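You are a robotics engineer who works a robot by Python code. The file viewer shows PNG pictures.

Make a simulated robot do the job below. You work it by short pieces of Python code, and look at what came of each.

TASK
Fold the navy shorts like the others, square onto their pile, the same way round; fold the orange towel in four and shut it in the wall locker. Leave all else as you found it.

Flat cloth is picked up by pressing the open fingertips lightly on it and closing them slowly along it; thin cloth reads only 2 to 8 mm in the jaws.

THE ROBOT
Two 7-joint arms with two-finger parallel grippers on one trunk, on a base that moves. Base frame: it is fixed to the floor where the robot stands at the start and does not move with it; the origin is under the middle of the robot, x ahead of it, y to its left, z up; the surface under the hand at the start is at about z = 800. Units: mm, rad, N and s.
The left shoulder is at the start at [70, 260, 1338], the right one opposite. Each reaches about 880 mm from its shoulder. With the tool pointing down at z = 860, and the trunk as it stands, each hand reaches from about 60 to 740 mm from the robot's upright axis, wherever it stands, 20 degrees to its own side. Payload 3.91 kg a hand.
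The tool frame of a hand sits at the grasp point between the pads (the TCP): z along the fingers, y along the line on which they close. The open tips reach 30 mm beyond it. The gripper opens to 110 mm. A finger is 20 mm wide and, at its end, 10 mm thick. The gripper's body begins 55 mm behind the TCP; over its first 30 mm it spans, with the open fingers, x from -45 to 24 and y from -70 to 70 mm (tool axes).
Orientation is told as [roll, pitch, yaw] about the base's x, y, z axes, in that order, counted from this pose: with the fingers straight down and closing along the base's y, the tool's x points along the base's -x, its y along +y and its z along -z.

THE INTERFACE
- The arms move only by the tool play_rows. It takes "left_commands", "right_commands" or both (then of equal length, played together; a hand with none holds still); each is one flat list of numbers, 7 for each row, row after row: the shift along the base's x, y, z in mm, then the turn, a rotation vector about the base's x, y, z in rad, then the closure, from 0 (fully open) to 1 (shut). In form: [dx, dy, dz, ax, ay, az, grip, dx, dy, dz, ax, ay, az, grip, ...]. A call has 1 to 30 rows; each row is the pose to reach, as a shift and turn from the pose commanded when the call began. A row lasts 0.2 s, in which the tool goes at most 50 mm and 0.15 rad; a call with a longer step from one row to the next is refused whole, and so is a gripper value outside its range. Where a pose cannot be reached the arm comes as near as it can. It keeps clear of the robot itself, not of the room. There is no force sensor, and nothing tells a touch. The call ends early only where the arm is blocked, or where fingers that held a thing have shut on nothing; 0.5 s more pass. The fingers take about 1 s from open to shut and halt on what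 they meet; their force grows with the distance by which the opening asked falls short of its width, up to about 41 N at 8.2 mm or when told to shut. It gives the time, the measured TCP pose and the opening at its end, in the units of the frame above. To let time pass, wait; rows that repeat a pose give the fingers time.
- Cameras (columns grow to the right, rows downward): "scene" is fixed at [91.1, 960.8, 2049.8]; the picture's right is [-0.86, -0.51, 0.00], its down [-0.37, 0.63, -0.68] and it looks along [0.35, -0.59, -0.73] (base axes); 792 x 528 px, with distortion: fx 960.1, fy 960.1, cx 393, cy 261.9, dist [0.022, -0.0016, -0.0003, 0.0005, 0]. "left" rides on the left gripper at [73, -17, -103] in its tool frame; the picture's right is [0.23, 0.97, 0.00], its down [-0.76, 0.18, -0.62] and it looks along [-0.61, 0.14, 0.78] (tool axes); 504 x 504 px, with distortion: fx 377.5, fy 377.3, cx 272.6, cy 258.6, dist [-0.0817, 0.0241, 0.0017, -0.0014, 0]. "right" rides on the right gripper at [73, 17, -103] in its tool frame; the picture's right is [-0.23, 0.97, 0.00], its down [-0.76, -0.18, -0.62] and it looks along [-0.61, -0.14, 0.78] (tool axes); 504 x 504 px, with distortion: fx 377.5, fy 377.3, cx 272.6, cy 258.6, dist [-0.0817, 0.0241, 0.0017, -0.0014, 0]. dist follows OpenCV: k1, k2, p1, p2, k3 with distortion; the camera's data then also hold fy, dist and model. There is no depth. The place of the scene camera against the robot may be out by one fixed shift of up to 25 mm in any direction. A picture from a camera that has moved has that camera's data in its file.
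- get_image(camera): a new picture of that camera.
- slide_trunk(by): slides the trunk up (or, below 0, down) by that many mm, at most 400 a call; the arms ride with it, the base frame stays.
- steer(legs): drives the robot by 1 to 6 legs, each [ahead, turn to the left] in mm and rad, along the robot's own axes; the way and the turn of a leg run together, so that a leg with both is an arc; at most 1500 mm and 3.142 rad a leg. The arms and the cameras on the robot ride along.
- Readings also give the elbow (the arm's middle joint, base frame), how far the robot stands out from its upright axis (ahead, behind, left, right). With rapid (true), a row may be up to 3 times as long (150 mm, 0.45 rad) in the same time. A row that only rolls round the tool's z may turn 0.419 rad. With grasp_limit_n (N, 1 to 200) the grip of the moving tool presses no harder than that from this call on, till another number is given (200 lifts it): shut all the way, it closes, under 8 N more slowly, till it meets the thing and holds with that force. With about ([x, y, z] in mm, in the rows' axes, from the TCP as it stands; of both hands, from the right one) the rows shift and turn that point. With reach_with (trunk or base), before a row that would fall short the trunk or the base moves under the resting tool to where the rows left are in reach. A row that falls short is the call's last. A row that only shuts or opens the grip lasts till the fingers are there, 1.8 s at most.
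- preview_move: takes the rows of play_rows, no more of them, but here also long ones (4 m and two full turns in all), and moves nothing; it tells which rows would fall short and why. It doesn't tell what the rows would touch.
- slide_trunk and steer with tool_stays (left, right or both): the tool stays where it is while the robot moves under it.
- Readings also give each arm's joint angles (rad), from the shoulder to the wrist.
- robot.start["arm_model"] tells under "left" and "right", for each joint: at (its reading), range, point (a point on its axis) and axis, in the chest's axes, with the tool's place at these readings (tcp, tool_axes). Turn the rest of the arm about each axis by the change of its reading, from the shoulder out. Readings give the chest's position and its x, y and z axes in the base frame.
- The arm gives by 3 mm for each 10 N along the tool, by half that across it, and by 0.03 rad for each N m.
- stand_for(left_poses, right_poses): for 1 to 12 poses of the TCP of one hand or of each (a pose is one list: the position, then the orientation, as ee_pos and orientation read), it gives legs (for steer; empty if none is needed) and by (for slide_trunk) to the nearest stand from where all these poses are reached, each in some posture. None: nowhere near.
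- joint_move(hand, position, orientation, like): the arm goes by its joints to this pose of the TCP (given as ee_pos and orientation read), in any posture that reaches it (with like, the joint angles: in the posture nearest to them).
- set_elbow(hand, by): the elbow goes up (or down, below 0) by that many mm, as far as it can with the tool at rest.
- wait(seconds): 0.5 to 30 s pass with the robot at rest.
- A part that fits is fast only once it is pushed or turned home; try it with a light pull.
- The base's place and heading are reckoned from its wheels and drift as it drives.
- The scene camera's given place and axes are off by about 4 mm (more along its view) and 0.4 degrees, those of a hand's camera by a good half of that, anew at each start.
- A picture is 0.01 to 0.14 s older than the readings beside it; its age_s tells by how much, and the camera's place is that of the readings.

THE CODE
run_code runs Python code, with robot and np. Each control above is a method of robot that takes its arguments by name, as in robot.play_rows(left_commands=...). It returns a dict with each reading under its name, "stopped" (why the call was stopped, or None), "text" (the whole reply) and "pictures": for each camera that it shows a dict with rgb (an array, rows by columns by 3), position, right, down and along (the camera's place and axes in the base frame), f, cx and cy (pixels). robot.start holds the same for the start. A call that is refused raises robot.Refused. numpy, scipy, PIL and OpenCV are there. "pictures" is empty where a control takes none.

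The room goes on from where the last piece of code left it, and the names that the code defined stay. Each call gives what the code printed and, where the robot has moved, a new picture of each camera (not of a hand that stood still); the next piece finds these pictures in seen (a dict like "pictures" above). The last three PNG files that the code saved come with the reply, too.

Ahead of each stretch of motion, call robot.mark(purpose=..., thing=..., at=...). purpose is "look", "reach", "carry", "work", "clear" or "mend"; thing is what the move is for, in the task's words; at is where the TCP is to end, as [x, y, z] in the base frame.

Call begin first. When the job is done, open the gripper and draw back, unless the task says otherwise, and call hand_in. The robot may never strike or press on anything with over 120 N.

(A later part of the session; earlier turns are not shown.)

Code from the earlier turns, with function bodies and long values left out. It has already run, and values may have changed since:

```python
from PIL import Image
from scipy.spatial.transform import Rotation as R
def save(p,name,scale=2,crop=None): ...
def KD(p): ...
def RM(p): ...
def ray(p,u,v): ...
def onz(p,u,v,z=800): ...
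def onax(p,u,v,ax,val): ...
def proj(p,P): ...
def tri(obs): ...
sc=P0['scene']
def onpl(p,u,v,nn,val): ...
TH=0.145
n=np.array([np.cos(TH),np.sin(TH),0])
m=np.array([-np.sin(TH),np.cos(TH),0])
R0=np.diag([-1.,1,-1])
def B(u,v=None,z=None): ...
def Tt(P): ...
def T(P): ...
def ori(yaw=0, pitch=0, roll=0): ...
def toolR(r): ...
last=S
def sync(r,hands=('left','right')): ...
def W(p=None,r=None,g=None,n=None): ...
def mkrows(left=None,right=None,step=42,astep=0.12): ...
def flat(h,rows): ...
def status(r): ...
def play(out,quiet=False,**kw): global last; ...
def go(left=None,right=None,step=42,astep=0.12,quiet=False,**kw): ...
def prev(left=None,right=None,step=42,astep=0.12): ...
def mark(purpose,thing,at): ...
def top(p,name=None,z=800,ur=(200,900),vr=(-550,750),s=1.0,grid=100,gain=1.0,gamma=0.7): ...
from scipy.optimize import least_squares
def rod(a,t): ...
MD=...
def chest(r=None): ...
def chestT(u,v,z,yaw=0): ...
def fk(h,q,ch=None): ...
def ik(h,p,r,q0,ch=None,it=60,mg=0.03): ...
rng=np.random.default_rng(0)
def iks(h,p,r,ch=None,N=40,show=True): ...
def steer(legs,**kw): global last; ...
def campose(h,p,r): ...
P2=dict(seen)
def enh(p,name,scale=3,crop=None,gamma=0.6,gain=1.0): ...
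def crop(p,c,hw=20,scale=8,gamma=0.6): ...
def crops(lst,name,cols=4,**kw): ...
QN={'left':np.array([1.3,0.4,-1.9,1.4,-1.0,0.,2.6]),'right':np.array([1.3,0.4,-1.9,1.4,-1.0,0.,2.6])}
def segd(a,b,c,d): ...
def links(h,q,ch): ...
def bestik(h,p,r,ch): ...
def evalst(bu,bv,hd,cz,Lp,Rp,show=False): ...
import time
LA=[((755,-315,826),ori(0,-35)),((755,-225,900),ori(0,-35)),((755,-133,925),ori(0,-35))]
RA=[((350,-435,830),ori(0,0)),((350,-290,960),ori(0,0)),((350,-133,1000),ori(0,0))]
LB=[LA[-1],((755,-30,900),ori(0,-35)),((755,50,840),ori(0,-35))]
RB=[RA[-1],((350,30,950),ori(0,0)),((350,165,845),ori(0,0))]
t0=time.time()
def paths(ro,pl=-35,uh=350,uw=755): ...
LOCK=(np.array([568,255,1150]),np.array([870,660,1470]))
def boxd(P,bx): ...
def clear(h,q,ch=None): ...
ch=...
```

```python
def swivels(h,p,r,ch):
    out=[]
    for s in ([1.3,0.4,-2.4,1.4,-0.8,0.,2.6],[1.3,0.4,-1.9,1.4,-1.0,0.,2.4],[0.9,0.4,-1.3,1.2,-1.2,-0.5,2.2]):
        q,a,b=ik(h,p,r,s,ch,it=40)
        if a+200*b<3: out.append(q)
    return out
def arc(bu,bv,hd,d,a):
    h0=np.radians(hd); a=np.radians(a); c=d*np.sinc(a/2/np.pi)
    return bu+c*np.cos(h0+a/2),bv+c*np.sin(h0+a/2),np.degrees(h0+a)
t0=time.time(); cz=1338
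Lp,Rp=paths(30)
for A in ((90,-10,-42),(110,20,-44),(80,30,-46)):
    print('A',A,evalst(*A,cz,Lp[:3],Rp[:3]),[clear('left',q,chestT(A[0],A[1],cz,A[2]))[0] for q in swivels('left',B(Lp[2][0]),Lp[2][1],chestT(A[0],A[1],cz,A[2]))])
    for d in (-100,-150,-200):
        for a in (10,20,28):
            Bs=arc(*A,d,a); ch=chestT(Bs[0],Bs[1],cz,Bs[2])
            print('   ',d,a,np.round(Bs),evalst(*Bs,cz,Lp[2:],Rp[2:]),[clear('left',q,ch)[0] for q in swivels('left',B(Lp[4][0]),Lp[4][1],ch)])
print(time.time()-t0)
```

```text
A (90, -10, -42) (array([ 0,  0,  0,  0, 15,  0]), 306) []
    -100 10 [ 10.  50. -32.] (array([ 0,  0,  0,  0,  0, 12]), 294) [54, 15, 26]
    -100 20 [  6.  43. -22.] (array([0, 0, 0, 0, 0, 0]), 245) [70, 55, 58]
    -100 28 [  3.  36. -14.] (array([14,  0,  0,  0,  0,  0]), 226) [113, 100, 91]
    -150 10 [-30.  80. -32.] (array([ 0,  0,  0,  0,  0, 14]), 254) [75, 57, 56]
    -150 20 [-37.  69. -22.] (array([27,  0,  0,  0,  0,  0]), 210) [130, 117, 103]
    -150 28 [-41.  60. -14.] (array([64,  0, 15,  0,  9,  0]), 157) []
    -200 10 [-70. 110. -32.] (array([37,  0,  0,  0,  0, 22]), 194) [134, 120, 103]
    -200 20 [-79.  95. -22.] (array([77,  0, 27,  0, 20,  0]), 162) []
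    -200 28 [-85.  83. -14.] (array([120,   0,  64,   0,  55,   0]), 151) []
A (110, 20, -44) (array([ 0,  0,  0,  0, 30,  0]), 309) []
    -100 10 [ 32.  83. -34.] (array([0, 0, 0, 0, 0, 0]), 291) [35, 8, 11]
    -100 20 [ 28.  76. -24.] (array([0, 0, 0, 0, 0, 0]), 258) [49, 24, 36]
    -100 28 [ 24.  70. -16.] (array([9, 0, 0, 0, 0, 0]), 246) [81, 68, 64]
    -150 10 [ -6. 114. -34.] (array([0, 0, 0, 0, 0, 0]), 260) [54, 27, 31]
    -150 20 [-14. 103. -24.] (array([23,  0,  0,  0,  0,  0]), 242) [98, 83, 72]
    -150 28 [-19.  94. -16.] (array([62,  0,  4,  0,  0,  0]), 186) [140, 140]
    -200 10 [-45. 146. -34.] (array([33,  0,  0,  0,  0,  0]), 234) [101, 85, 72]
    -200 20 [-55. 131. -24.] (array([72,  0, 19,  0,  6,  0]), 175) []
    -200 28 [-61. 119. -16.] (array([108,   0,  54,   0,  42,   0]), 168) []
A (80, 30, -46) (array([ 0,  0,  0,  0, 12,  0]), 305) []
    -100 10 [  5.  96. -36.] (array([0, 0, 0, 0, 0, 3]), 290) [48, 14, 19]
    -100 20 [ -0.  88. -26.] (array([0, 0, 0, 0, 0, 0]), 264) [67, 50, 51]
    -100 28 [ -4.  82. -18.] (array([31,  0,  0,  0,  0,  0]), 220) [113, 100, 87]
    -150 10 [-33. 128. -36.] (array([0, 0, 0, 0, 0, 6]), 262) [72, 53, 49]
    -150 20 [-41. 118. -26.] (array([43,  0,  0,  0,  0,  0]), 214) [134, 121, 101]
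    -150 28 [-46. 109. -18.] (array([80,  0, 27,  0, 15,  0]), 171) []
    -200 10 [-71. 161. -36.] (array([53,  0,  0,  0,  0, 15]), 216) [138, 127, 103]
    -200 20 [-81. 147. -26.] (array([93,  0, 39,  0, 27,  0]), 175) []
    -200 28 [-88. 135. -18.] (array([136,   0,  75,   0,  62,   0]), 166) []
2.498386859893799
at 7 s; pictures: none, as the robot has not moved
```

```python
print('box',T(onz(sc,666,50,1003)),T(onz(sc,776,65,1003)),'cab top front',T(onz(sc,777,108,1003)))
save(P2['scene'],'a.png',3,(560,0,792,200))
def track(h,pl,ch,q):
    out=[]
    for p,r in pl:
        q,a,b=ik(h,B(p),r,q,ch); out.append((q,a+200*b))
    return out
for st in ((130,-20,-42,1390),(140,-30,-38,1390),(150,-20,-42,1400),(160,-30,-40,1400)):
    ch=chestT(st[0],st[1],st[3],st[2]); Lp,Rp=paths(30); print(st)
    l=track('left',Lp[::-1],ch,[0.06,0.63,-0.27,1.71,-0.33,-1.21,1.35])[::-1]; r_=track('right',Rp,ch,QN['right'])
    for (ql,el),(qr,er) in zip(l,r_):
        d=min(segd(*a,*b) for a in links('left',ql,ch) for b in links('right',qr,ch))
        print('  ',np.round(ql,2),round(el),np.round(T(fk('left',ql,ch)[2][3])),clear('left',ql,ch)[0],'|',np.round(qr,2),round(er),np.round(T(fk('right',qr,ch)[2][3])),round(d))
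```

```text
box [ 328.9 -659.9 1003. ] [ 133.5 -687.2 1003. ] cab top front [ 115.7 -558.1 1003. ]
(130, -20, -42, 1390)
   [ 0.72  0.06 -0.98  0.7  -0.   -1.11  1.56] 0 [ 549.  -52. 1116.] 238 | [ 1.22  0.28 -2.16  1.5  -0.86 -0.29  2.06] 0 [ 210. -548. 1248.] 319
   [ 0.52  0.36 -0.82  1.41 -0.05 -1.46  1.49] 0 [ 579.   77. 1087.] 171 | [ 1.34  0.24 -1.95  1.96 -1.02 -0.21  2.48] 0 [ 236. -548. 1295.] 309
   [ 0.31  0.51 -0.62  1.73 -0.07 -1.53  1.4 ] 0 [ 565.  167. 1076.] 103 | [ 1.24  0.04 -1.84  2.04 -0.95 -0.22  2.69] 0 [ 282. -488. 1261.] 298
   [ 0.05  0.64 -0.43  1.84 -0.1  -1.39  1.39] 0 [ 533.  259. 1081.] 65 | [ 1.03 -0.35 -1.95  1.74 -0.93 -0.39  2.75] 0 [ 329. -337. 1203.] 279
   [-0.11  0.76 -0.46  1.73  0.   -1.13  1.42] 0 [ 521.  314. 1104.] 65 | [-0.04 -0.37 -1.22  1.16 -0.71 -1.11  1.2 ] 13 [ 117. -137. 1048.] 280
(140, -30, -38, 1390)
   [ 0.73 -0.01 -1.02  0.65  0.03 -1.09  1.52] 0 [ 544.  -55. 1119.] 237 | [ 1.21  0.37 -2.16  1.61 -0.86 -0.37  2.12] 0 [ 227. -571. 1245.] 319
   [ 0.55  0.31 -0.89  1.39 -0.   -1.46  1.45] 0 [ 577.   77. 1087.] 171 | [ 1.33  0.3  -1.96  2.06 -1.02 -0.28  2.56] 0 [ 263. -564. 1290.] 309
   [ 0.36  0.48 -0.71  1.71 -0.02 -1.53  1.36] 0 [ 565.  168. 1076.] 102 | [ 1.23  0.08 -1.85  2.12 -0.95 -0.31  2.77] 0 [ 314. -497. 1254.] 297
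   [ 0.11  0.63 -0.53  1.83 -0.05 -1.4   1.35] 0 [ 533.  259. 1079.] 67 | [ 1.02 -0.33 -1.95  1.79 -0.93 -0.45  2.82] 0 [ 355. -340. 1196.] 277
   [-0.04  0.74 -0.54  1.73  0.02 -1.14  1.38] 0 [ 517.  314. 1099.] 72 | [-0.02 -0.37 -1.23  1.16 -0.69 -1.1   1.25] 4 [ 138. -150. 1048.] 269
(150, -20, -42, 1400)
   [ 0.68  0.04 -0.99  0.72  0.08 -1.12  1.51] 0 [ 556.  -49. 1116.] 226 | [ 1.2   0.31 -2.17  1.53 -0.84 -0.32  2.04] 0 [ 216. -553. 1250.] 319
   [ 0.5   0.36 -0.88  1.43  0.08 -1.48  1.44] 0 [ 592.   79. 1092.] 167 | [ 1.32  0.27 -1.98  2.   -1.01 -0.26  2.47] 0 [ 245. -553. 1296.] 309
   [ 0.32  0.53 -0.74  1.75  0.08 -1.54  1.36] 0 [ 587.  172. 1088.] 92 | [ 1.21  0.06 -1.87  2.08 -0.94 -0.28  2.69] 0 [ 293. -492. 1259.] 298
   [ 0.05  0.68 -0.57  1.86  0.06 -1.4   1.36] 0 [ 558.  266. 1097.] 37 | [ 0.99 -0.33 -1.98  1.78 -0.92 -0.44  2.75] 0 [ 340. -340. 1199.] 283
   [-0.11  0.77 -0.56  1.75  0.12 -1.13  1.41] 0 [ 542.  317. 1116.] 42 | [ 0.07 -0.37 -1.38  1.11 -0.81 -0.99  1.46] 0 [ 162. -158. 1060.] 272
(160, -30, -40, 1400)
   [ 0.66  0.02 -1.01  0.76  0.12 -1.14  1.48] 0 [ 558.  -47. 1112.] 224 | [ 1.18  0.36 -2.17  1.61 -0.84 -0.38  2.08] 0 [ 228. -570. 1247.] 319
   [ 0.51  0.34 -0.93  1.45  0.13 -1.48  1.4 ] 0 [ 595.   80. 1090.] 166 | [ 1.3   0.3  -1.98  2.07 -1.01 -0.31  2.53] 0 [ 264. -565. 1290.] 309
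   [ 0.33  0.53 -0.8   1.76  0.14 -1.55  1.34] 0 [ 592.  173. 1088.] 91 | [ 1.2   0.07 -1.88  2.13 -0.94 -0.34  2.74] 0 [ 315. -498. 1253.] 297
   [ 0.08  0.68 -0.63  1.87  0.11 -1.4   1.33] 0 [ 562.  266. 1098.] 32 | [ 0.97 -0.33 -1.98  1.81 -0.93 -0.49  2.8 ] 0 [ 357. -341. 1193.] 282
   [-0.09  0.77 -0.61  1.76  0.15 -1.14  1.38] 0 [ 543.  317. 1116.] 42 | [ 0.15 -0.37 -1.51  1.12 -0.81 -0.91  1.64] 0 [ 192. -180. 1063.] 271
at 7 s; pictures: a.png
```

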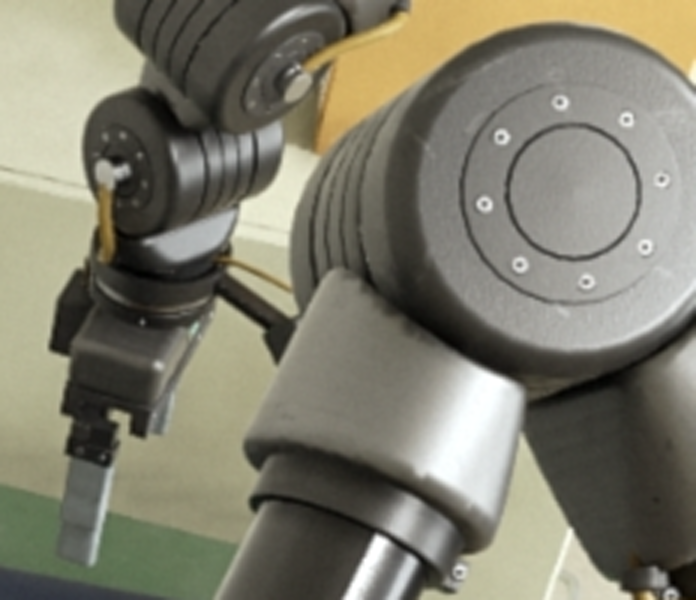

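```python
def baseT(r=None):
    r=r or last; x,y,hd=r['robot x, y, heading']; p=Tt([x,y,0]); return p[0],p[1],np.degrees(hd-TH)
def rob2T(x,y,z,st=None):
    bu,bv,hd=st or baseT(); a=np.radians(hd); return (bu+x*np.cos(a)-y*np.sin(a),bv+x*np.sin(a)+y*np.cos(a),z)
hd=baseT()[2]
for p,yw,pt in (((520,150,960),25,-45),((560,200,960),30,-40)):
    print(np.round(rob2T(*p))); iks('left',B(rob2T(*p)),ori(hd+yw,pt))
A=(102,9,-43); Bs=arc(*A,-110,20); print(Bs)
Lp,Rp=paths(28)
for st,sl in ((A,slice(0,3)),(Bs,slice(2,5))):
    ch=chestT(st[0],st[1],1338,st[2]); print(st)
    l=track('left',Lp[sl],ch,[0.72,0.06,-0.7,0.7,0,-1.11,1.56]); r_=track('right',Rp[sl],ch,QN['right'])
    for (ql,el),(qr,er) in zip(l,r_):
        d=min(segd(*a,*b) for a in links('left',ql,ch) for b in links('right',qr,ch))
        print('  ',np.round(ql,2),round(el),np.round(T(fk('left',ql,ch)[2][3])),clear('left',ql,ch)[0],'|',np.round(qr,2),round(er),np.round(T(fk('right',qr,ch)[2][3])),round(d))
```

```text
[342. 131. 960.]
   [ 1.65 -0.19 -2.5   1.88 -1.32 -0.65 -2.04] elbow [ 264.1  158.7 1343.3] w5 [ 202.8   36.5 1153.2]
   [ 1.21  0.26 -2.25  1.87  1.43 -1.97  1.07] elbow [ 250.3  322.  1187.6] w5 [ 191.2  143.1 1048.7]
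   [ 0.83  0.44 -1.54  1.95  0.39 -1.83  1.45] elbow [ 178.4  390.  1099.7] w5 [ 197.6  158.1 1074.1]
   [ 0.56  0.36 -0.99  1.94 -0.46 -1.83  1.8 ] elbow [ 119.7  369.7 1038.6] w5 [ 215.4  162.9 1092.2]
   [ 0.42  0.18 -0.62  1.9  -1.08 -1.9   2.05] elbow [  82.7  313.5 1004.6] w5 [ 232.   160.9 1100.7]
   [ 0.37  0.05 -0.43  1.87 -1.4  -1.96  2.15] elbow [ 65.9 271.8 994.5] w5 [ 240.7  158.4 1101.3]
[386. 177. 960.]
   [ 1.71 -0.01 -2.52  1.8  -1.1  -0.57 -2.32] elbow [ 278.8  224.2 1365.3] w5 [ 270.2   89.6 1173.9]
   [ 1.55  0.17 -2.18  1.76 -1.39 -0.72 -2.45] elbow [ 282.8  284.8 1310.1] w5 [ 282.4   93.2 1175.5]
   [ 0.96  0.42 -1.73  1.77  1.34 -1.88  0.72] elbow [ 205.1  378.2 1128.4] w5 [ 229.9  158.3 1051.9]
   [ 0.84  0.45 -1.51  1.81  0.99 -1.81  0.87] elbow [ 179.3  392.7 1102. ] w5 [ 228.4  167.6 1060.2]
   [ 0.54  0.39 -0.87  1.86 -0.11 -1.76  1.43] elbow [ 115.9  385.  1040.9] w5 [ 244.6  195.1 1087.8]
   [ 0.49  0.34 -0.72  1.85 -0.42 -1.77  1.59] elbow [ 105.3  368.4 1028.3] w5 [ 253.   199.4 1094.9]
   [ 0.44  0.17 -0.42  1.8  -1.05 -1.82  1.9 ] elbow [  92.5  316.6 1010.3] w5 [ 273.5  203.4 1106.4]
   [ 0.43  0.04 -0.22  1.75 -1.42 -1.9   2.06] elbow [  88.3  272.  1006. ] w5 [ 286.9  202.5 1108.8]
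(np.float64(10.213893062170456), np.float64(68.60659479546521), np.float64(-23.000000000000004))
(102, 9, -43)
   [ 0.79  0.06 -0.88  0.71 -0.01 -1.18  1.47] 0 [ 536.  -43. 1085.] 238 | [ 1.34  0.27 -2.13  1.49 -0.94 -0.18  2.05] 0 [ 187. -527. 1236.] 319
   [ 0.59  0.32 -0.69  1.4  -0.1  -1.54  1.4 ] 0 [ 562.   74. 1047.] 176 | [ 1.47  0.23 -1.89  1.93 -1.08 -0.06  2.47] 0 [ 208. -526. 1291.] 309
   [ 0.38  0.44 -0.46  1.73 -0.14 -1.63  1.29] 0 [ 544.  155. 1024.] 135 | [ 1.39  0.04 -1.76  2.03 -1.01 -0.07  2.74] 0 [ 258. -471. 1264.] 294
(np.float64(10.213893062170456), np.float64(68.60659479546521), np.float64(-23.000000000000004))
   [ 1.   -0.1  -0.82  0.57 -0.18 -1.09  1.27] 0 [ 453.   99. 1153.] 194 | [ 1.41  0.45 -1.74  2.02 -0.98 -0.02  2.68] 0 [ 240. -461. 1277.] 263
   [ 0.8   0.17 -0.75  1.01 -0.29 -1.2   1.3 ] 0 [ 456.  210. 1091.] 129 | [ 1.27  0.04 -1.78  1.84 -0.94 -0.23  2.84] 0 [ 312. -323. 1221.] 234
   [ 0.68  0.31 -0.76  1.05 -0.27 -1.05  1.31] 0 [ 442.  271. 1068.] 127 | [ 1.02 -0.29 -1.91  1.33 -0.8  -0.27  2.63] 0 [ 299. -189. 1144.] 215
at 7 s; pictures: none, as the robot has not moved
```

```python
def jmove(h,p,r,like):
    global last
    res=robot.joint_move(hand=h,position=[float(x) for x in B(p)],orientation=[float(x) for x in r.as_euler('xyz')],like=[float(x) for x in like])
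    last=res; sync(res,[h]); status(res); return res
mark('reach','navy shorts',(342,131,970))
try:
    r=jmove('left',(342,131,970),ori(hd+25,-45),[0.6,0.37,-1.05,1.94,-0.4,-1.83,1.8]); print(r['text'][-300:])
except robot.Refused as e: print('refused',e)
```

```text
refused it found no way there; nothing moved
at 7 s; pictures: scene
```

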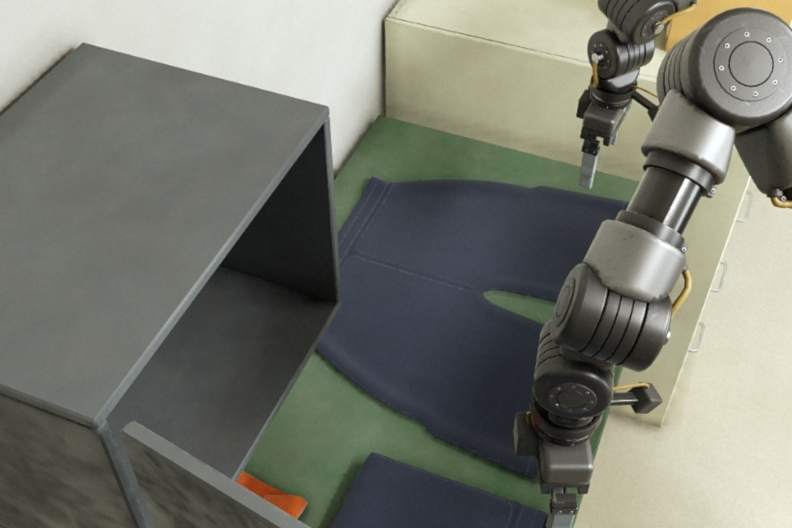

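```python
q0=np.array(last['left_joint angles'])
def jpath(h,qa,qb,show=False,N=13):
    Pa=fk(h,qa)[0]; Pb=fk(h,qb)[0]; dev=0; zmin=1e9; cl=[999,999]; ymin=999
    c,Rc=chest()
    for s in np.linspace(0,1,N):
        q=qa+s*(qb-qa); P,Rm,pts,_=fk(h,q)
        t=np.clip((P-Pa)@(Pb-Pa)/max((Pb-Pa)@(Pb-Pa),1),0,1); d=np.linalg.norm(P-Pa-t*(Pb-Pa)); dev=max(dev,d); zmin=min(zmin,P[2])
        cl=np.minimum(cl,clear(h,q))
        if show: print('  ',round(s,2),np.round(T(P)),round(d),'elbow',np.round(T(pts[3])),'w',np.round(T(pts[5])))
    return round(dev),round(min(Pa[2],Pb[2])-zmin),cl.tolist()
print(jpath('left',q0,ik('left',B(342,131,970),ori(hd+25,-45),[0.6,0.37,-1.05,1.94,-0.4,-1.83,1.8])[0],True))
res=[]
t0=time.time()
for k in range(6000):
    q=rng.uniform([0.1,-0.1,-1.2,1.2,-0.9,-1.7,-0.2],[1.3,0.7,0.2,2.3,0.9,0.2,2.0])
    P,Rm,pts,_=fk('left',q); Pt=Tt(P)
    if not(200<Pt[0]<480 and 50<Pt[1]<450 and 950<Pt[2]<1350): continue
    d=jpath('left',q0,q,N=9); res.append((d[0],d[1],d[2],np.round(q,2).tolist(),np.round(Pt).tolist(),np.round(Tt(Rm[:,2]),2).tolist()))
    if time.time()-t0>25: break
res.sort(key=lambda x:x[0]); print(len(res)); [print(x) for x in res[:15]]
```

```text
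0.0 [ 266.  374. 1140.] 0 elbow [ 210.  184. 1541.] w [ 266.  374. 1330.]
   0.08 [ 257.  514. 1161.] 141 elbow [ 237.  205. 1505.] w [ 245.  448. 1338.]
   0.17 [ 228.  633. 1228.] 276 elbow [ 257.  224. 1466.] w [ 217.  503. 1365.]
   0.25 [ 200.  709. 1335.] 393 elbow [ 272.  242. 1425.] w [ 193.  534. 1408.]
   0.33 [ 196.  726. 1464.] 483 elbow [ 281.  258. 1382.] w [ 181.  537. 1458.]
   0.42 [ 227.  681. 1581.] 539 elbow [ 284.  273. 1338.] w [ 186.  512. 1505.]
   0.5 [ 293.  585. 1655.] 557 elbow [ 281.  286. 1292.] w [ 209.  462. 1537.]
   0.58 [ 377.  459. 1660.] 539 elbow [ 272.  299. 1246.] w [ 245.  392. 1541.]
   0.67 [ 454.  329. 1590.] 491 elbow [ 256.  311. 1200.] w [ 283.  313. 1510.]
   0.75 [ 500.  220. 1457.] 423 elbow [ 234.  324. 1155.] w [ 311.  232. 1442.]
   0.83 [ 496.  148. 1288.] 319 elbow [ 204.  338. 1112.] w [ 314.  162. 1343.]
   0.92 [ 440.  120. 1116.] 169 elbow [ 166.  353. 1074.] w [ 284.  111. 1224.]
   1.0 [342. 131. 970.] 0 elbow [ 123.  371. 1041.] w [ 216.   85. 1104.]
(557, 0, [77, 3])
711
(304, 0, [124, 23], [0.25, -0.09, 0.09, 1.5, 0.79, -0.1, 0.17], [449.0, 421.0, 979.0], [0.72, 0.69, -0.06])
(318, 0, [112, 21], [0.28, 0.01, -0.01, 1.91, 0.87, -1.69, 0.62], [387.0, 280.0, 961.0], [0.51, -0.13, -0.85])
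(335, 0, [66, 17], [0.17, -0.06, -0.21, 1.63, 0.67, -0.34, 1.0], [467.0, 263.0, 981.0], [0.94, 0.32, -0.16])
(339, 0, [125, 14], [0.23, 0.02, -0.1, 1.73, 0.81, -0.18, 0.77], [456.0, 386.0, 1084.0], [0.81, 0.57, 0.12])
(341, 11, [143, 19], [0.55, -0.02, 0.19, 2.28, 0.6, -1.59, 0.9], [425.0, 344.0, 1230.0], [0.94, 0.01, -0.33])
(343, 22, [143, 8], [0.26, 0.04, 0.15, 2.08, 0.64, -0.73, 0.52], [425.0, 444.0, 1150.0], [0.86, 0.5, -0.07])
(344, 12, [127, 21], [0.47, -0.08, 0.17, 2.24, 0.46, -1.17, 0.72], [441.0, 350.0, 1244.0], [0.98, 0.19, -0.11])
(348, 5, [150, 46], [0.4, -0.06, -0.27, 2.25, 0.88, -0.61, 0.31], [418.0, 280.0, 1280.0], [0.92, 0.31, 0.22])
(348, 1, [195, 66], [0.39, -0.08, -0.38, 2.25, 0.89, -0.18, 1.37], [373.0, 273.0, 1331.0], [0.74, 0.45, 0.51])
(351, 13, [118, 18], [0.33, 0.03, -0.01, 1.94, 0.7, -0.25, 0.1], [450.0, 404.0, 1212.0], [0.78, 0.55, 0.3])
(353, 0, [109, 1], [0.13, 0.11, -0.21, 1.94, 0.8, -1.09, 0.8], [404.0, 313.0, 967.0], [0.78, 0.21, -0.59])
(353, 3, [140, 47], [0.27, -0.09, -0.39, 2.3, 0.7, -1.01, 1.35], [395.0, 151.0, 1192.0], [0.98, -0.14, -0.11])
(356, 2, [106, 20], [0.67, -0.07, 0.15, 2.18, 0.47, -1.58, 1.91], [462.0, 296.0, 1271.0], [0.95, -0.06, -0.31])
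(358, 0, [155, 1], [0.15, 0.24, -0.0, 1.99, 0.88, -1.57, 0.6], [357.0, 407.0, 962.0], [0.56, 0.17, -0.81])
(358, 0, [95, 15], [0.14, -0.06, -0.07, 1.88, 0.27, -0.31, -0.08], [462.0, 243.0, 1094.0], [0.99, 0.1, 0.11])
at 7 s; pictures: none, as the robot has not moved
```

```python
from scipy.optimize import minimize
chA=chestT(A[0],A[1],1338,A[2])
def jp(qa,qb,ch,N=9,show=False):
    Pa=fk('left',qa,ch)[0]; Pb=fk('left',qb,ch)[0]; dev=0; zmin=1e9; cl=999
    for s in np.linspace(0,1,N):
        q=qa+s*(qb-qa); P,Rm,pts,_=fk('left',q,ch)
        t=np.clip((P-Pa)@(Pb-Pa)/max((Pb-Pa)@(Pb-Pa),1),0,1); d=np.linalg.norm(P-Pa-t*(Pb-Pa)); dev=max(dev,d); zmin=min(zmin,P[2])
        PT=np.array([Tt(x) for x in (P,pts[3],pts[4],pts[5],(P+pts[5])/2)]); c=boxd(PT,LOCK).min(); cl=min(cl,c,865-PT[:,0].max()+60)
        if show: print('  ',round(s,2),np.round(T(P)),round(d),'elbow',np.round(T(pts[3])),'w',np.round(T(pts[5])),round(c))
    return dev,min(Pa[2],Pb[2])-zmin,cl,zmin
qg=ik('left',B(700,-300,940),ori(0,-38),[0.79,0.06,-0.88,0.71,0,-1.18,1.47],chA)[0]; print(np.round(qg,2))
print('direct',jp(q0,qg,chA,show=True))
def cost(qv):
    a=jp(q0,qv,chA,7); b=jp(qv,qg,chA,7)
    pen=max(0,a[0]-150)+max(0,b[0]-150)+3*max(0,a[1]-25)+3*max(0,b[1]-25)+3*max(0,150-min(a[2],b[2]))+3*max(0,900-min(a[3],b[3]))
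    return pen+10*(np.linalg.norm(qv-q0)+np.linalg.norm(qg-qv))
bnd=[(lo+.1,hi-.1) for lo,hi in MD['left']['lim']]; bnd[1]=(-0.28,1)
t0=time.time()
for s in ([1.4,-0.1,1.8,0.3,0,0,-2.4],[1.3,-0.1,0.8,0.3,0.3,-0.3,-1.0]):
    o=minimize(cost,s,method='Powell',bounds=bnd,options=dict(maxfev=1200,xtol=0.02,ftol=0.01)); print(o.fun,np.round(o.x,2),jp(q0,o.x,chA),jp(o.x,qg,chA),time.time()-t0)
    qv=o.x
```

```text
[ 0.73  0.2  -0.9   1.37  0.01 -1.67  1.46]
   0.0 [ 674.    4. 1140.] 0 elbow [ 513. -111. 1542.] w [ 674.    4. 1330.] 242
   0.12 [ 804.  142. 1196.] 198 elbow [ 554. -114. 1493.] w [ 726.   85. 1360.] 113
   0.25 [ 884.  240. 1335.] 371 elbow [ 584. -112. 1439.] w [ 751.  135. 1421.] 20
   0.38 [ 921.  226. 1505.] 493 elbow [ 604. -108. 1382.] w [ 759.  128. 1494.] 68
   0.5 [ 929.   85. 1618.] 547 elbow [ 615.  -99. 1321.] w [ 756.   56. 1544.] 213
   0.62 [ 914. -126. 1598.] 533 elbow [ 616.  -86. 1258.] w [ 745.  -64. 1536.] 326
   0.75 [ 870. -306. 1433.] 456 elbow [ 606.  -64. 1192.] w [ 718. -194. 1450.] 320
   0.88 [ 795. -372. 1182.] 261 elbow [ 587.  -33. 1128.] w [ 665. -286. 1291.] 289
   1.0 [ 700. -300.  940.] 0 elbow [ 558.   10. 1070.] w [ 583. -300. 1090.] 258
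direct (np.float64(546.9034234462148), np.float64(0.0), np.float64(-3.6554524051499584), np.float64(940.1222108305896))
264.9557588973544 [ 0.18 -0.27  0.14  0.93  1.36  0.99 -0.74] (np.float64(200.82988099606104), np.float64(0.0), np.float64(99.06969863573211), np.float64(917.0122230616232)) (np.float64(115.03221326183052), np.float64(0.0), np.float64(116.6603945465265), np.float64(917.0122230616232)) 1.2139055728912354
598.5199395904831 [ 2.63  0.11 -0.94  0.19  1.36 -1.89 -0.21] (np.float64(230.29965549296486), np.float64(0.0), np.float64(5.679937504670534), np.float64(1140.3954112899355)) (np.float64(240.6461565390736), np.float64(-3.410605131648481e-13), np.float64(26.786777697694333), np.float64(940.1222108305899)) 2.2508695125579834
at 7 s; pictures: none, as the robot has not moved
```

```python
ch0=chest()
qg=ik('left',B(342,131,970),ori(hd+25,-45),[0.6,0.37,-1.05,1.94,-0.4,-1.83,1.8],ch0)[0]
def jp(qa,qb,ch,N=9,show=False):
    Pa=fk('left',qa,ch)[0]; Pb=fk('left',qb,ch)[0]; dev=0; zmin=1e9; cl=999
    for s in np.linspace(0,1,N):
        q=qa+s*(qb-qa); P,Rm,pts,_=fk('left',q,ch)
        t=np.clip((P-Pa)@(Pb-Pa)/max((Pb-Pa)@(Pb-Pa),1),0,1); d=np.linalg.norm(P-Pa-t*(Pb-Pa)); dev=max(dev,d); zmin=min(zmin,P[2])
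        PT=np.array([Tt(x) for x in (P,pts[3],pts[4],pts[5],(P+pts[5])/2)]); c=min(boxd(PT,LOCK).min(),boxd(PT,(np.array([175,670,1150]),np.array([570,720,1470]))).min()); cl=min(cl,c)
        if show: print('  ',round(s,2),np.round(T(P)),round(d),'elbow',np.round(T(pts[3])),'w',np.round(T(pts[5])),round(c))
    return round(dev,1),round(min(Pa[2],Pb[2])-zmin,1),round(cl,1),round(zmin,1)
def cost(qv):
    a=jp(q0,qv,ch0,9); b=jp(qv,qg,ch0,5)
    pen=max(0,a[0]-150)+max(0,b[0]-120)+3*max(0,a[1]-25)+3*max(0,b[1]-25)+2*max(0,170-min(a[2],b[2]))+3*max(0,930-min(a[3],b[3]))
    return pen+10*(np.linalg.norm(qv-q0)+np.linalg.norm(qg-qv))
bnd=[(lo+.1,hi-.1) for lo,hi in MD['left']['lim']]; bnd[1]=(-0.25,1)
t0=time.time(); sols=[]
for k in range(14):
    s=rng.uniform([0.2,-0.2,-0.5,0.3,-1,-1,-2.5],[1.5,0.2,2,2,1.3,1,1])
    o=minimize(cost,s,method='Powell',bounds=bnd,options=dict(maxfev=1500,xtol=0.02,ftol=0.005)); sols.append((o.fun,o.x))
    if time.time()-t0>25: break
sols.sort(key=lambda x:x[0])
for f,x in sols[:6]: print(round(f),np.round(x,2),np.round(T(fk('left',x)[0])),[float(v) for v in jp(q0,x,ch0)],[float(v) for v in jp(x,qg,ch0)])
qv=sols[0][1]; jp(q0,qv,ch0,show=True); jp(qv,qg,ch0,5,show=True)
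```

```text
241 [-0.18  0.15  1.57  1.68 -0.32 -0.68 -0.59] [-48. 836. 935.] [56.4, 0.0, 138.3, 934.7] [233.1, 12.4, 138.2, 922.3]
244 [ 2.05 -0.24  1.1   1.49  0.86 -0.94 -1.23] [ 498.  471. 1682.] [148.1, 0.0, 105.4, 1139.9] [168.3, -0.0, 42.2, 970.0]
288 [ 2.16 -0.25  1.18  0.61  0.72  0.91 -1.46] [ 490.  430. 1733.] [150.1, 0.0, 118.5, 1139.9] [225.6, -0.0, 45.1, 970.0]
296 [ 2.17 -0.23  1.26  0.65  0.57  0.85 -1.48] [ 499.  451. 1738.] [149.8, 0.0, 112.1, 1139.9] [222.7, -0.0, 46.3, 970.0]
299 [ 2.12 -0.24  1.35  0.67  0.42  1.   -1.49] [ 500.  458. 1702.] [146.8, 0.0, 112.8, 1139.9] [226.1, -0.0, 44.6, 970.0]
312 [ 2.11 -0.24  1.53  0.76  0.13  0.89 -1.53] [ 518.  481. 1686.] [144.0, 0.0, 102.4, 1139.9] [219.2, -0.0, 49.6, 970.0]
   0.0 [ 266.  374. 1140.] 0 elbow [ 210.  184. 1541.] w [ 266.  374. 1330.] 295
   0.12 [ 229.  466. 1063.] 45 elbow [ 260.  200. 1444.] w [ 258.  420. 1245.] 222
   0.25 [ 174.  558. 1013.] 56 elbow [ 279.  219. 1336.] w [ 228.  466. 1170.] 169
   0.38 [117. 643. 991.] 44 elbow [ 265.  240. 1227.] w [ 183.  511. 1110.] 138
   0.5 [ 71. 716. 990.] 32 elbow [ 220.  264. 1128.] w [ 128.  553. 1068.] 147
   0.62 [ 40. 773. 994.] 43 elbow [ 148.  290. 1047.] w [  71.  591. 1041.] 170
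   0.75 [ 20. 810. 990.] 52 elbow [ 55. 318. 992.] w [  15.  624. 1027.] 207
   0.88 [ -4. 831. 969.] 40 elbow [-48. 346. 967.] w [ -39.  652. 1021.] 251
   1.0 [-48. 836. 935.] 0 elbow [-153.  374.  975.] w [ -94.  673. 1020.] 299
   0.0 [-48. 836. 935.] 0 elbow [-153.  374.  975.] w [ -94.  673. 1020.] 299
   0.25 [270. 678. 930.] 203 elbow [-65. 380. 973.] w [ 156.  580. 1046.] 138
   0.5 [427. 436. 972.] 222 elbow [ 13. 376. 987.] w [ 296.  397. 1104.] 227
   0.75 [426. 228. 992.] 122 elbow [  75.  370. 1011.] w [ 303.  205. 1135.] 215
   1.0 [342. 131. 970.] 0 elbow [ 123.  371. 1041.] w [ 216.   85. 1104.] 314
at 7 s; pictures: none, as the robot has not moved
```

```python
def ikfix(h,p,r,q0,j,ch=None):
    Rt=toolR(r); q=np.array(q0,float); free=np.ones(7); free[j]=0
    for k in range(30):
        P,Rm,pts,axs=fk(h,q,ch); e=np.r_[(p-P)/300,R.from_matrix(Rt@Rm.T).as_rotvec()]
        if np.linalg.norm(e)<1e-3: break
        J=np.vstack([np.cross(axs,P-pts).T/300,axs.T])*free
        dq=J.T@np.linalg.solve(J@J.T+1e-3*np.eye(6),e); q+=dq*min(1,0.3/np.abs(dq).max())
    return q,np.linalg.norm(e)
def follow(h,poses,q,ch=None,N=6):
    p0,r0=fk(h,q,ch)[:2]; r0=R.from_matrix(r0@R0); e=0
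    for p,r in poses:
        for s in np.linspace(0,1,N+1)[1:]:
            q,a,b=ik(h,p0+s*(B(p)-p0),R.from_rotvec(s*(r*r0.inv()).as_rotvec())*r0,q,ch); e=max(e,a+200*b)
        p0,r0=B(p),r
    return q,e
lim=MD['left']['lim']
for p,o in (((420,460,1000),ori(22,-45)),((440,470,1020),ori(20,-60)),((450,480,950),ori(20,-50)),((450,450,950),ori(25,-60)),((480,440,950),ori(20,-60)),((400,520,950),ori(30,-45))):
    q,e=follow('left',[(p,o)],q0); print(p,np.round(q,2),round(e)); Q=[]
    for q3 in np.arange(q[2],-0.9,-0.1):
        q[2]=q3; q,er=ikfix('left',B(p),o,q,2); Q.append(q.copy())
    Q=np.array(Q); print('   min',np.round(Q.min(0),2),'max',np.round(Q.max(0),2),clear('left',Q[0]),clear('left',Q[-1]))
```

```text
(420, 460, 1000) [ 1.69 -0.17  2.31  1.87  0.43 -0.78 -2.54] 0
   min [ 0.29 -0.39 -0.89  1.52  0.43 -1.95 -2.54] max [ 1.69  0.69  2.31  1.87  2.77 -0.78 -0.4 ] (211, 254) (211, 233)
(440, 470, 1020) [ 1.65 -0.17  2.41  1.87  0.03 -1.04 -2.28] 0
   min [ 0.13 -0.44 -0.89  1.87 -0.06 -1.08 -2.28] max [ 1.65  1.11  2.41  1.87  0.07 -1.04  1.54] (182, 235) (182, 167)
(450, 480, 950) [ 1.56 -0.09  2.39  1.67  0.23 -0.83 -2.43] 0
   min [ 0.18 -0.35 -0.81  1.66 -0.34 -1.08 -2.43] max [ 1.56  1.02  2.39  1.67  0.34 -0.83  1.66] (228, 259) (228, 170)
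(450, 450, 950) [ 1.44 -0.26  2.43  1.69 -0.33 -0.85 -1.84] 0
   min [ 0.15 -0.47 -0.87  1.69 -0.33 -1.07 -1.84] max [ 1.44  0.88  2.43  1.7   0.44 -0.77  1.14] (232, 293) (232, 210)
(480, 440, 950) [ 1.47 -0.21  2.45  1.61 -0.22 -0.86 -2.04] 0
   min [ 0.21 -0.44 -0.85  1.61 -0.22 -0.96 -2.04] max [ 1.47  0.86  2.45  1.61  0.24 -0.79  1.19] (217, 297) (217, 207)
(400, 520, 950) [ 1.56 -0.06  2.34  1.76  0.28 -0.77 -2.35] 0
   min [ 0.1  -0.31 -0.86  1.74 -0.65 -1.24 -2.35] max [ 1.56  1.13  2.34  1.76  0.65 -0.77  2.09] (258, 235) (258, 155)
at 7 s; pictures: none, as the robot has not moved
```

```python
w1=[W((345,460,1040),ori(23,-22))]; w2=[W((410,520,960),ori(28,-47))]
r=prev(left=w1+w2)
if 'every row' in r['text']:
    mark('reach','navy shorts',(410,520,960))
    go(left=w1); L3=robot.get_image(camera='left')['pictures']['left']
    go(left=w2); L4=robot.get_image(camera='left')['pictures']['left']
    enh(L3,'a.png',2,gamma=0.8)
    top(L3,'b.png',z=810,ur=(450,900),vr=(250,750),s=2,grid=50,gamma=0.9)
```

```text
8 rows; every row is in reach
left tcp [ 345.2  460.2 1039.7] ypr [ 22.9 -21.9  -0.1] w 110.0 elbow [ 270.   229.4 1421. ] q [1.838, -0.117, 2.136, 1.986, 0.885, -0.328, -2.875]
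right tcp [ 359.  -289.6 1042.7] ypr [-5.1  0.   0. ] w 110.0 elbow [ 182.8 -429.9 1380. ] q [1.733, 0.517, -1.993, 1.525, -1.234, 0.157, 2.576]
t 8.6 base [-191.4, 0.2, 0.058] chest z 1336.8 stopped None
left tcp [410.4 519.8 960.4] ypr [ 28.  -46.8   0. ] w 110.0 elbow [ 276.2  223.4 1293. ] q [1.503, -0.126, 2.208, 1.751, 0.346, -0.817, -2.278]
right tcp [ 359.2 -289.8 1042.5] ypr [-5.1  0.   0.1] w 110.0 elbow [ 182.8 -429.9 1380. ] q [1.733, 0.517, -1.995, 1.525, -1.234, 0.157, 2.576]
t 9.9 base [-191.4, 0.2, 0.058] chest z 1336.9 stopped None
at 10 s; pictures: scene, left, a.png, b.png
```

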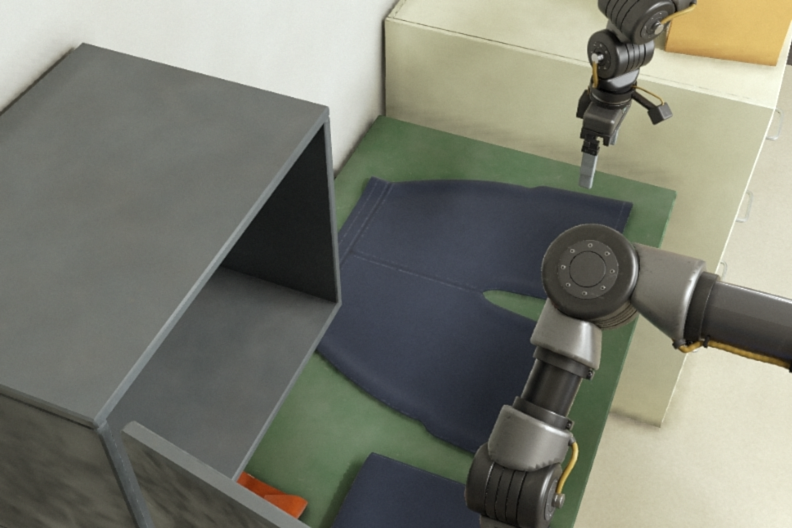

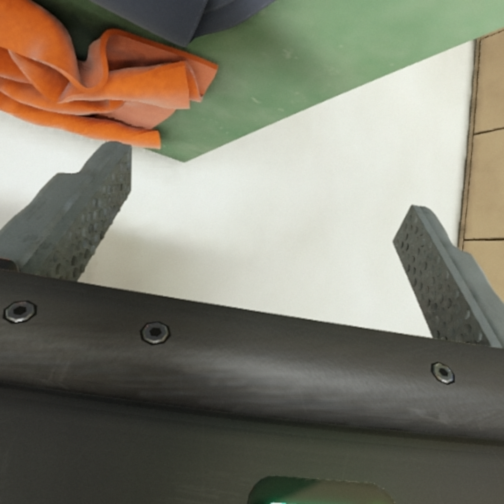

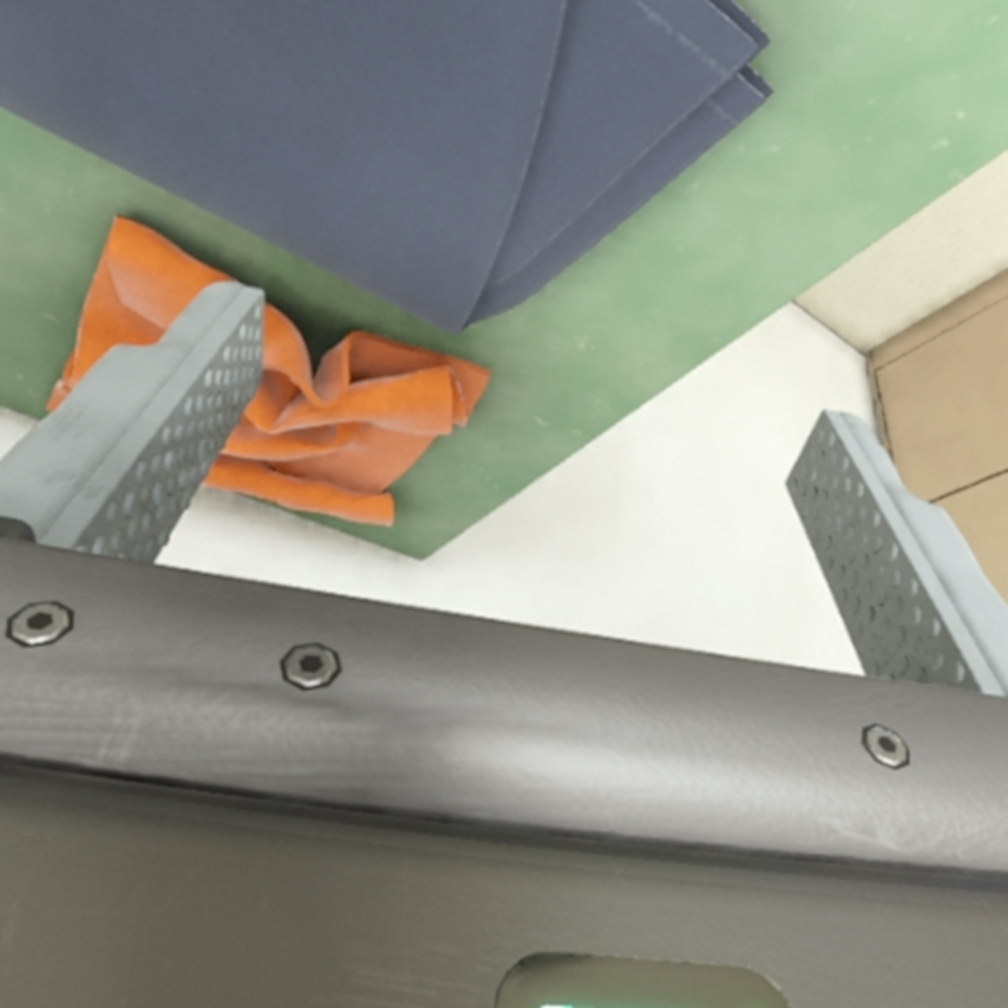

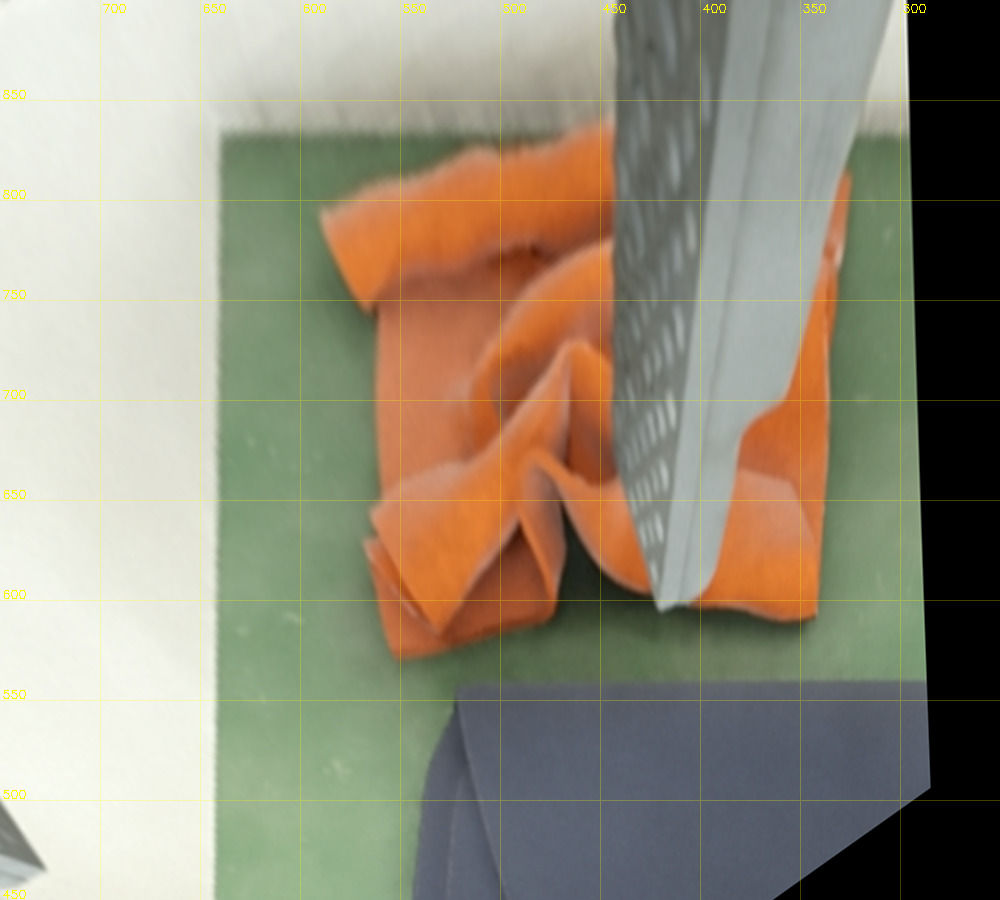

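```python
def elbow(h,by):
    global last
    r=robot.set_elbow(hand=h,by=by); last=r; status(r); return r
r=elbow('left',-400); print(r['text'][-400:])
```

```text
left tcp [410.1 520.  959. ] ypr [ 28.1 -46.9   0. ] w 110.0 elbow [ 52.6 284.4 989. ] q [0.332, 0.002, 0.581, 1.747, 0.365, -1.176, -0.456]
right tcp [ 359.4 -289.7 1042.3] ypr [-5.1  0.   0. ] w 110.0 elbow [ 182.8 -429.9 1380. ] q [1.731, 0.517, -1.995, 1.524, -1.232, 0.155, 2.576]
t 12.6 base [-191.4, 0.2, 0.056] chest z 1337.9 stopped None
0, 0.0, 0.056]
right_width: 110.0
right_joint angles: [1.731, 0.517, -1.995, 1.524, -1.232, 0.155, 2.576]
right_elbow: [243.0, -399.0, 1380.0]
trunk travel left (down, up): [-848.0, 92.0]
robot x, y, heading: [-191.4, 0.2, 0.056]
stands out: [630.0, 280.0, 610.0, 500.0]
chest position: [-190.8, -0.9, 1337.9]
chest axes: [[0.9984, 0.0567, -0.0003], [-0.0567, 0.9984, 0.0002], [0.0003, -0.0001, 1.0]]
at 13 s; pictures: scene
```

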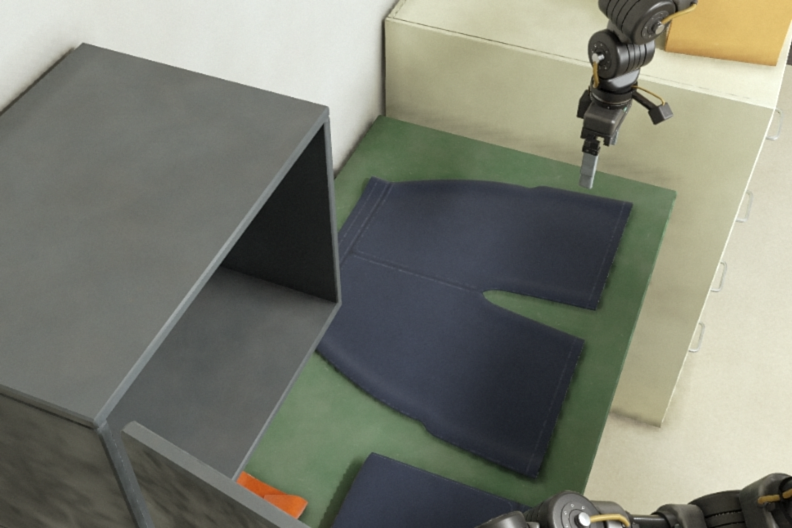

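```python
SCF=seen['scene']
hd=baseT()[2]
pl=rob2T(530,150,960); prr=rob2T(470,-150,1000)
lw=[W(pl,ori(hd+30,-42))]; rw=[W(prr,ori(hd+43,0))]
r=prev(left=lw,right=rw)
if 'every row' in r['text']:
    mark('reach','navy shorts',pl); go(left=lw,right=rw)
```

```text
10 rows; every row is in reach
left tcp [351.6 129.7 959.8] ypr [ 24.8 -42.    0. ] w 110.0 elbow [ 145.1  370.9 1060. ] q [0.665, 0.377, -1.189, 1.892, 0.054, -1.859, 1.539]
right tcp [ 265.5 -163.5  999.7] ypr [37.8 -0.2 -0.1] w 110.0 elbow [ 212.4 -372.6 1357. ] q [1.658, 0.349, -1.988, 1.899, -1.176, -0.045, 2.347]
t 17.1 base [-191.4, 0.2, 0.058] chest z 1337.8 stopped None
at 17 s; pictures: scene, right, left
```

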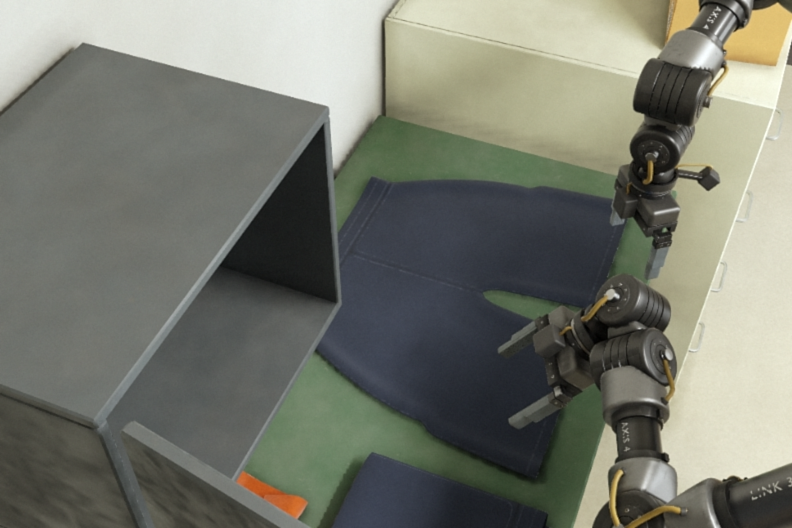

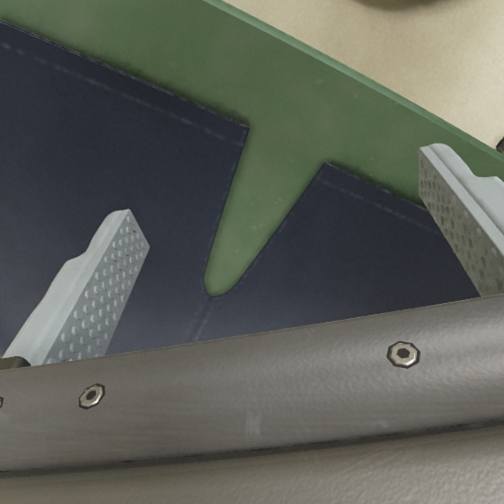

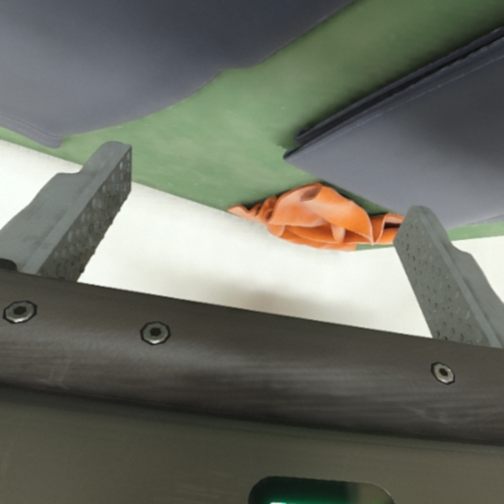

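```python
P3=dict(seen)
def solve2(tgt,d2):
    b=baseT()
    def f(x):
        s=arc(*b,x[0],x[1]); s=arc(*s,d2,tgt[2]-s[2]); return [s[0]-tgt[0],s[1]-tgt[1]]
    o=least_squares(f,[200,0]); d1,a1=o.x
    return [[float(d1),float(np.radians(a1))],[float(d2),float(np.radians(tgt[2]-b[2]-a1))]]
legs=solve2(A,50); print(legs)
mark('reach','navy shorts',rob2T(470,-150,1000,A))
r=steer(legs)
```

```text
[[245.81213816911415, 0.15329041541128982], [50.0, -0.8167819937688516]]
left tcp [ 593.5 -247.   960.2] ypr [-13.5 -42.   -0. ] w 110.0 elbow [ 581.2   69.8 1060. ] q [0.665, 0.377, -1.189, 1.892, 0.054, -1.861, 1.539]
right tcp [ 343.3 -422.9 1000.2] ypr [-0.6 -0.2 -0.1] w 110.0 elbow [ 171.5 -555.6 1357. ] q [1.658, 0.349, -1.986, 1.901, -1.178, -0.047, 2.349]
t 21.2 base [103.1, 22.5, -0.608] chest z 1337.8 stopped None
base T [105.3   7.4   0. ] -43.14372197335099
at 21 s; pictures: scene, right, left
```

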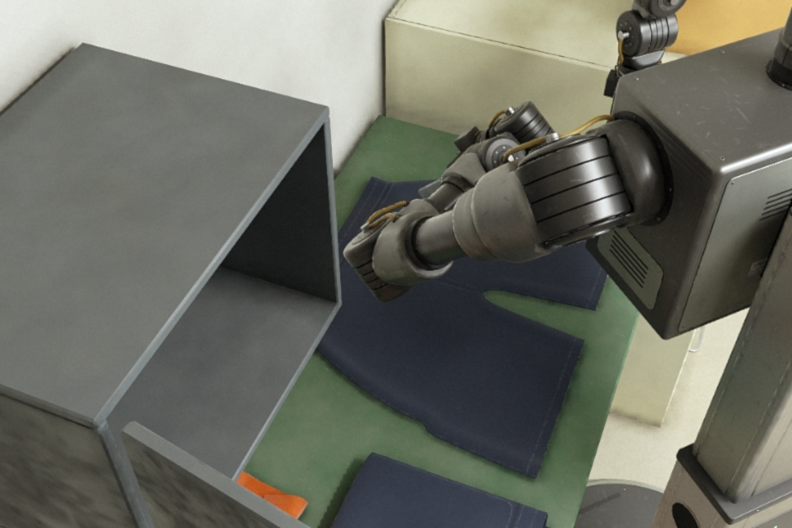

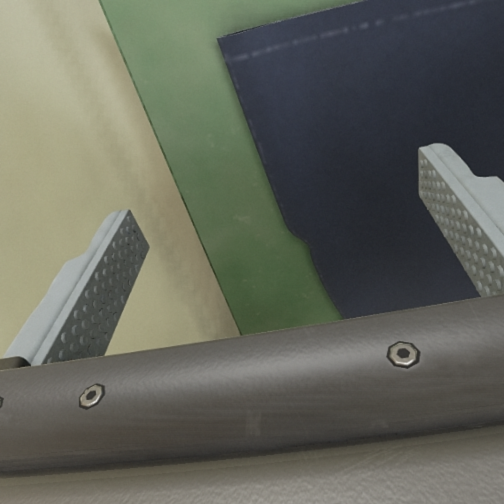

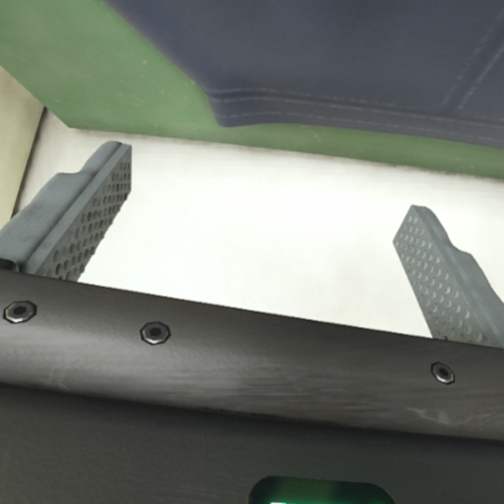

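```python
P4=dict(seen)
a=top(P4['right'],z=802,ur=(250,600),vr=(-560,-250),s=2.5,grid=50,gain=1.3)
b=top(P4['left'],z=802,ur=(550,900),vr=(-430,-120),s=2.5,grid=50,gain=1.0)
Image.fromarray(np.hstack([b,a])).save('a.png')
enh(P4['left'],'b.png',3,(0,0,504,200),0.6)
```

```text
at 21 s; pictures: a.png, b.png
```

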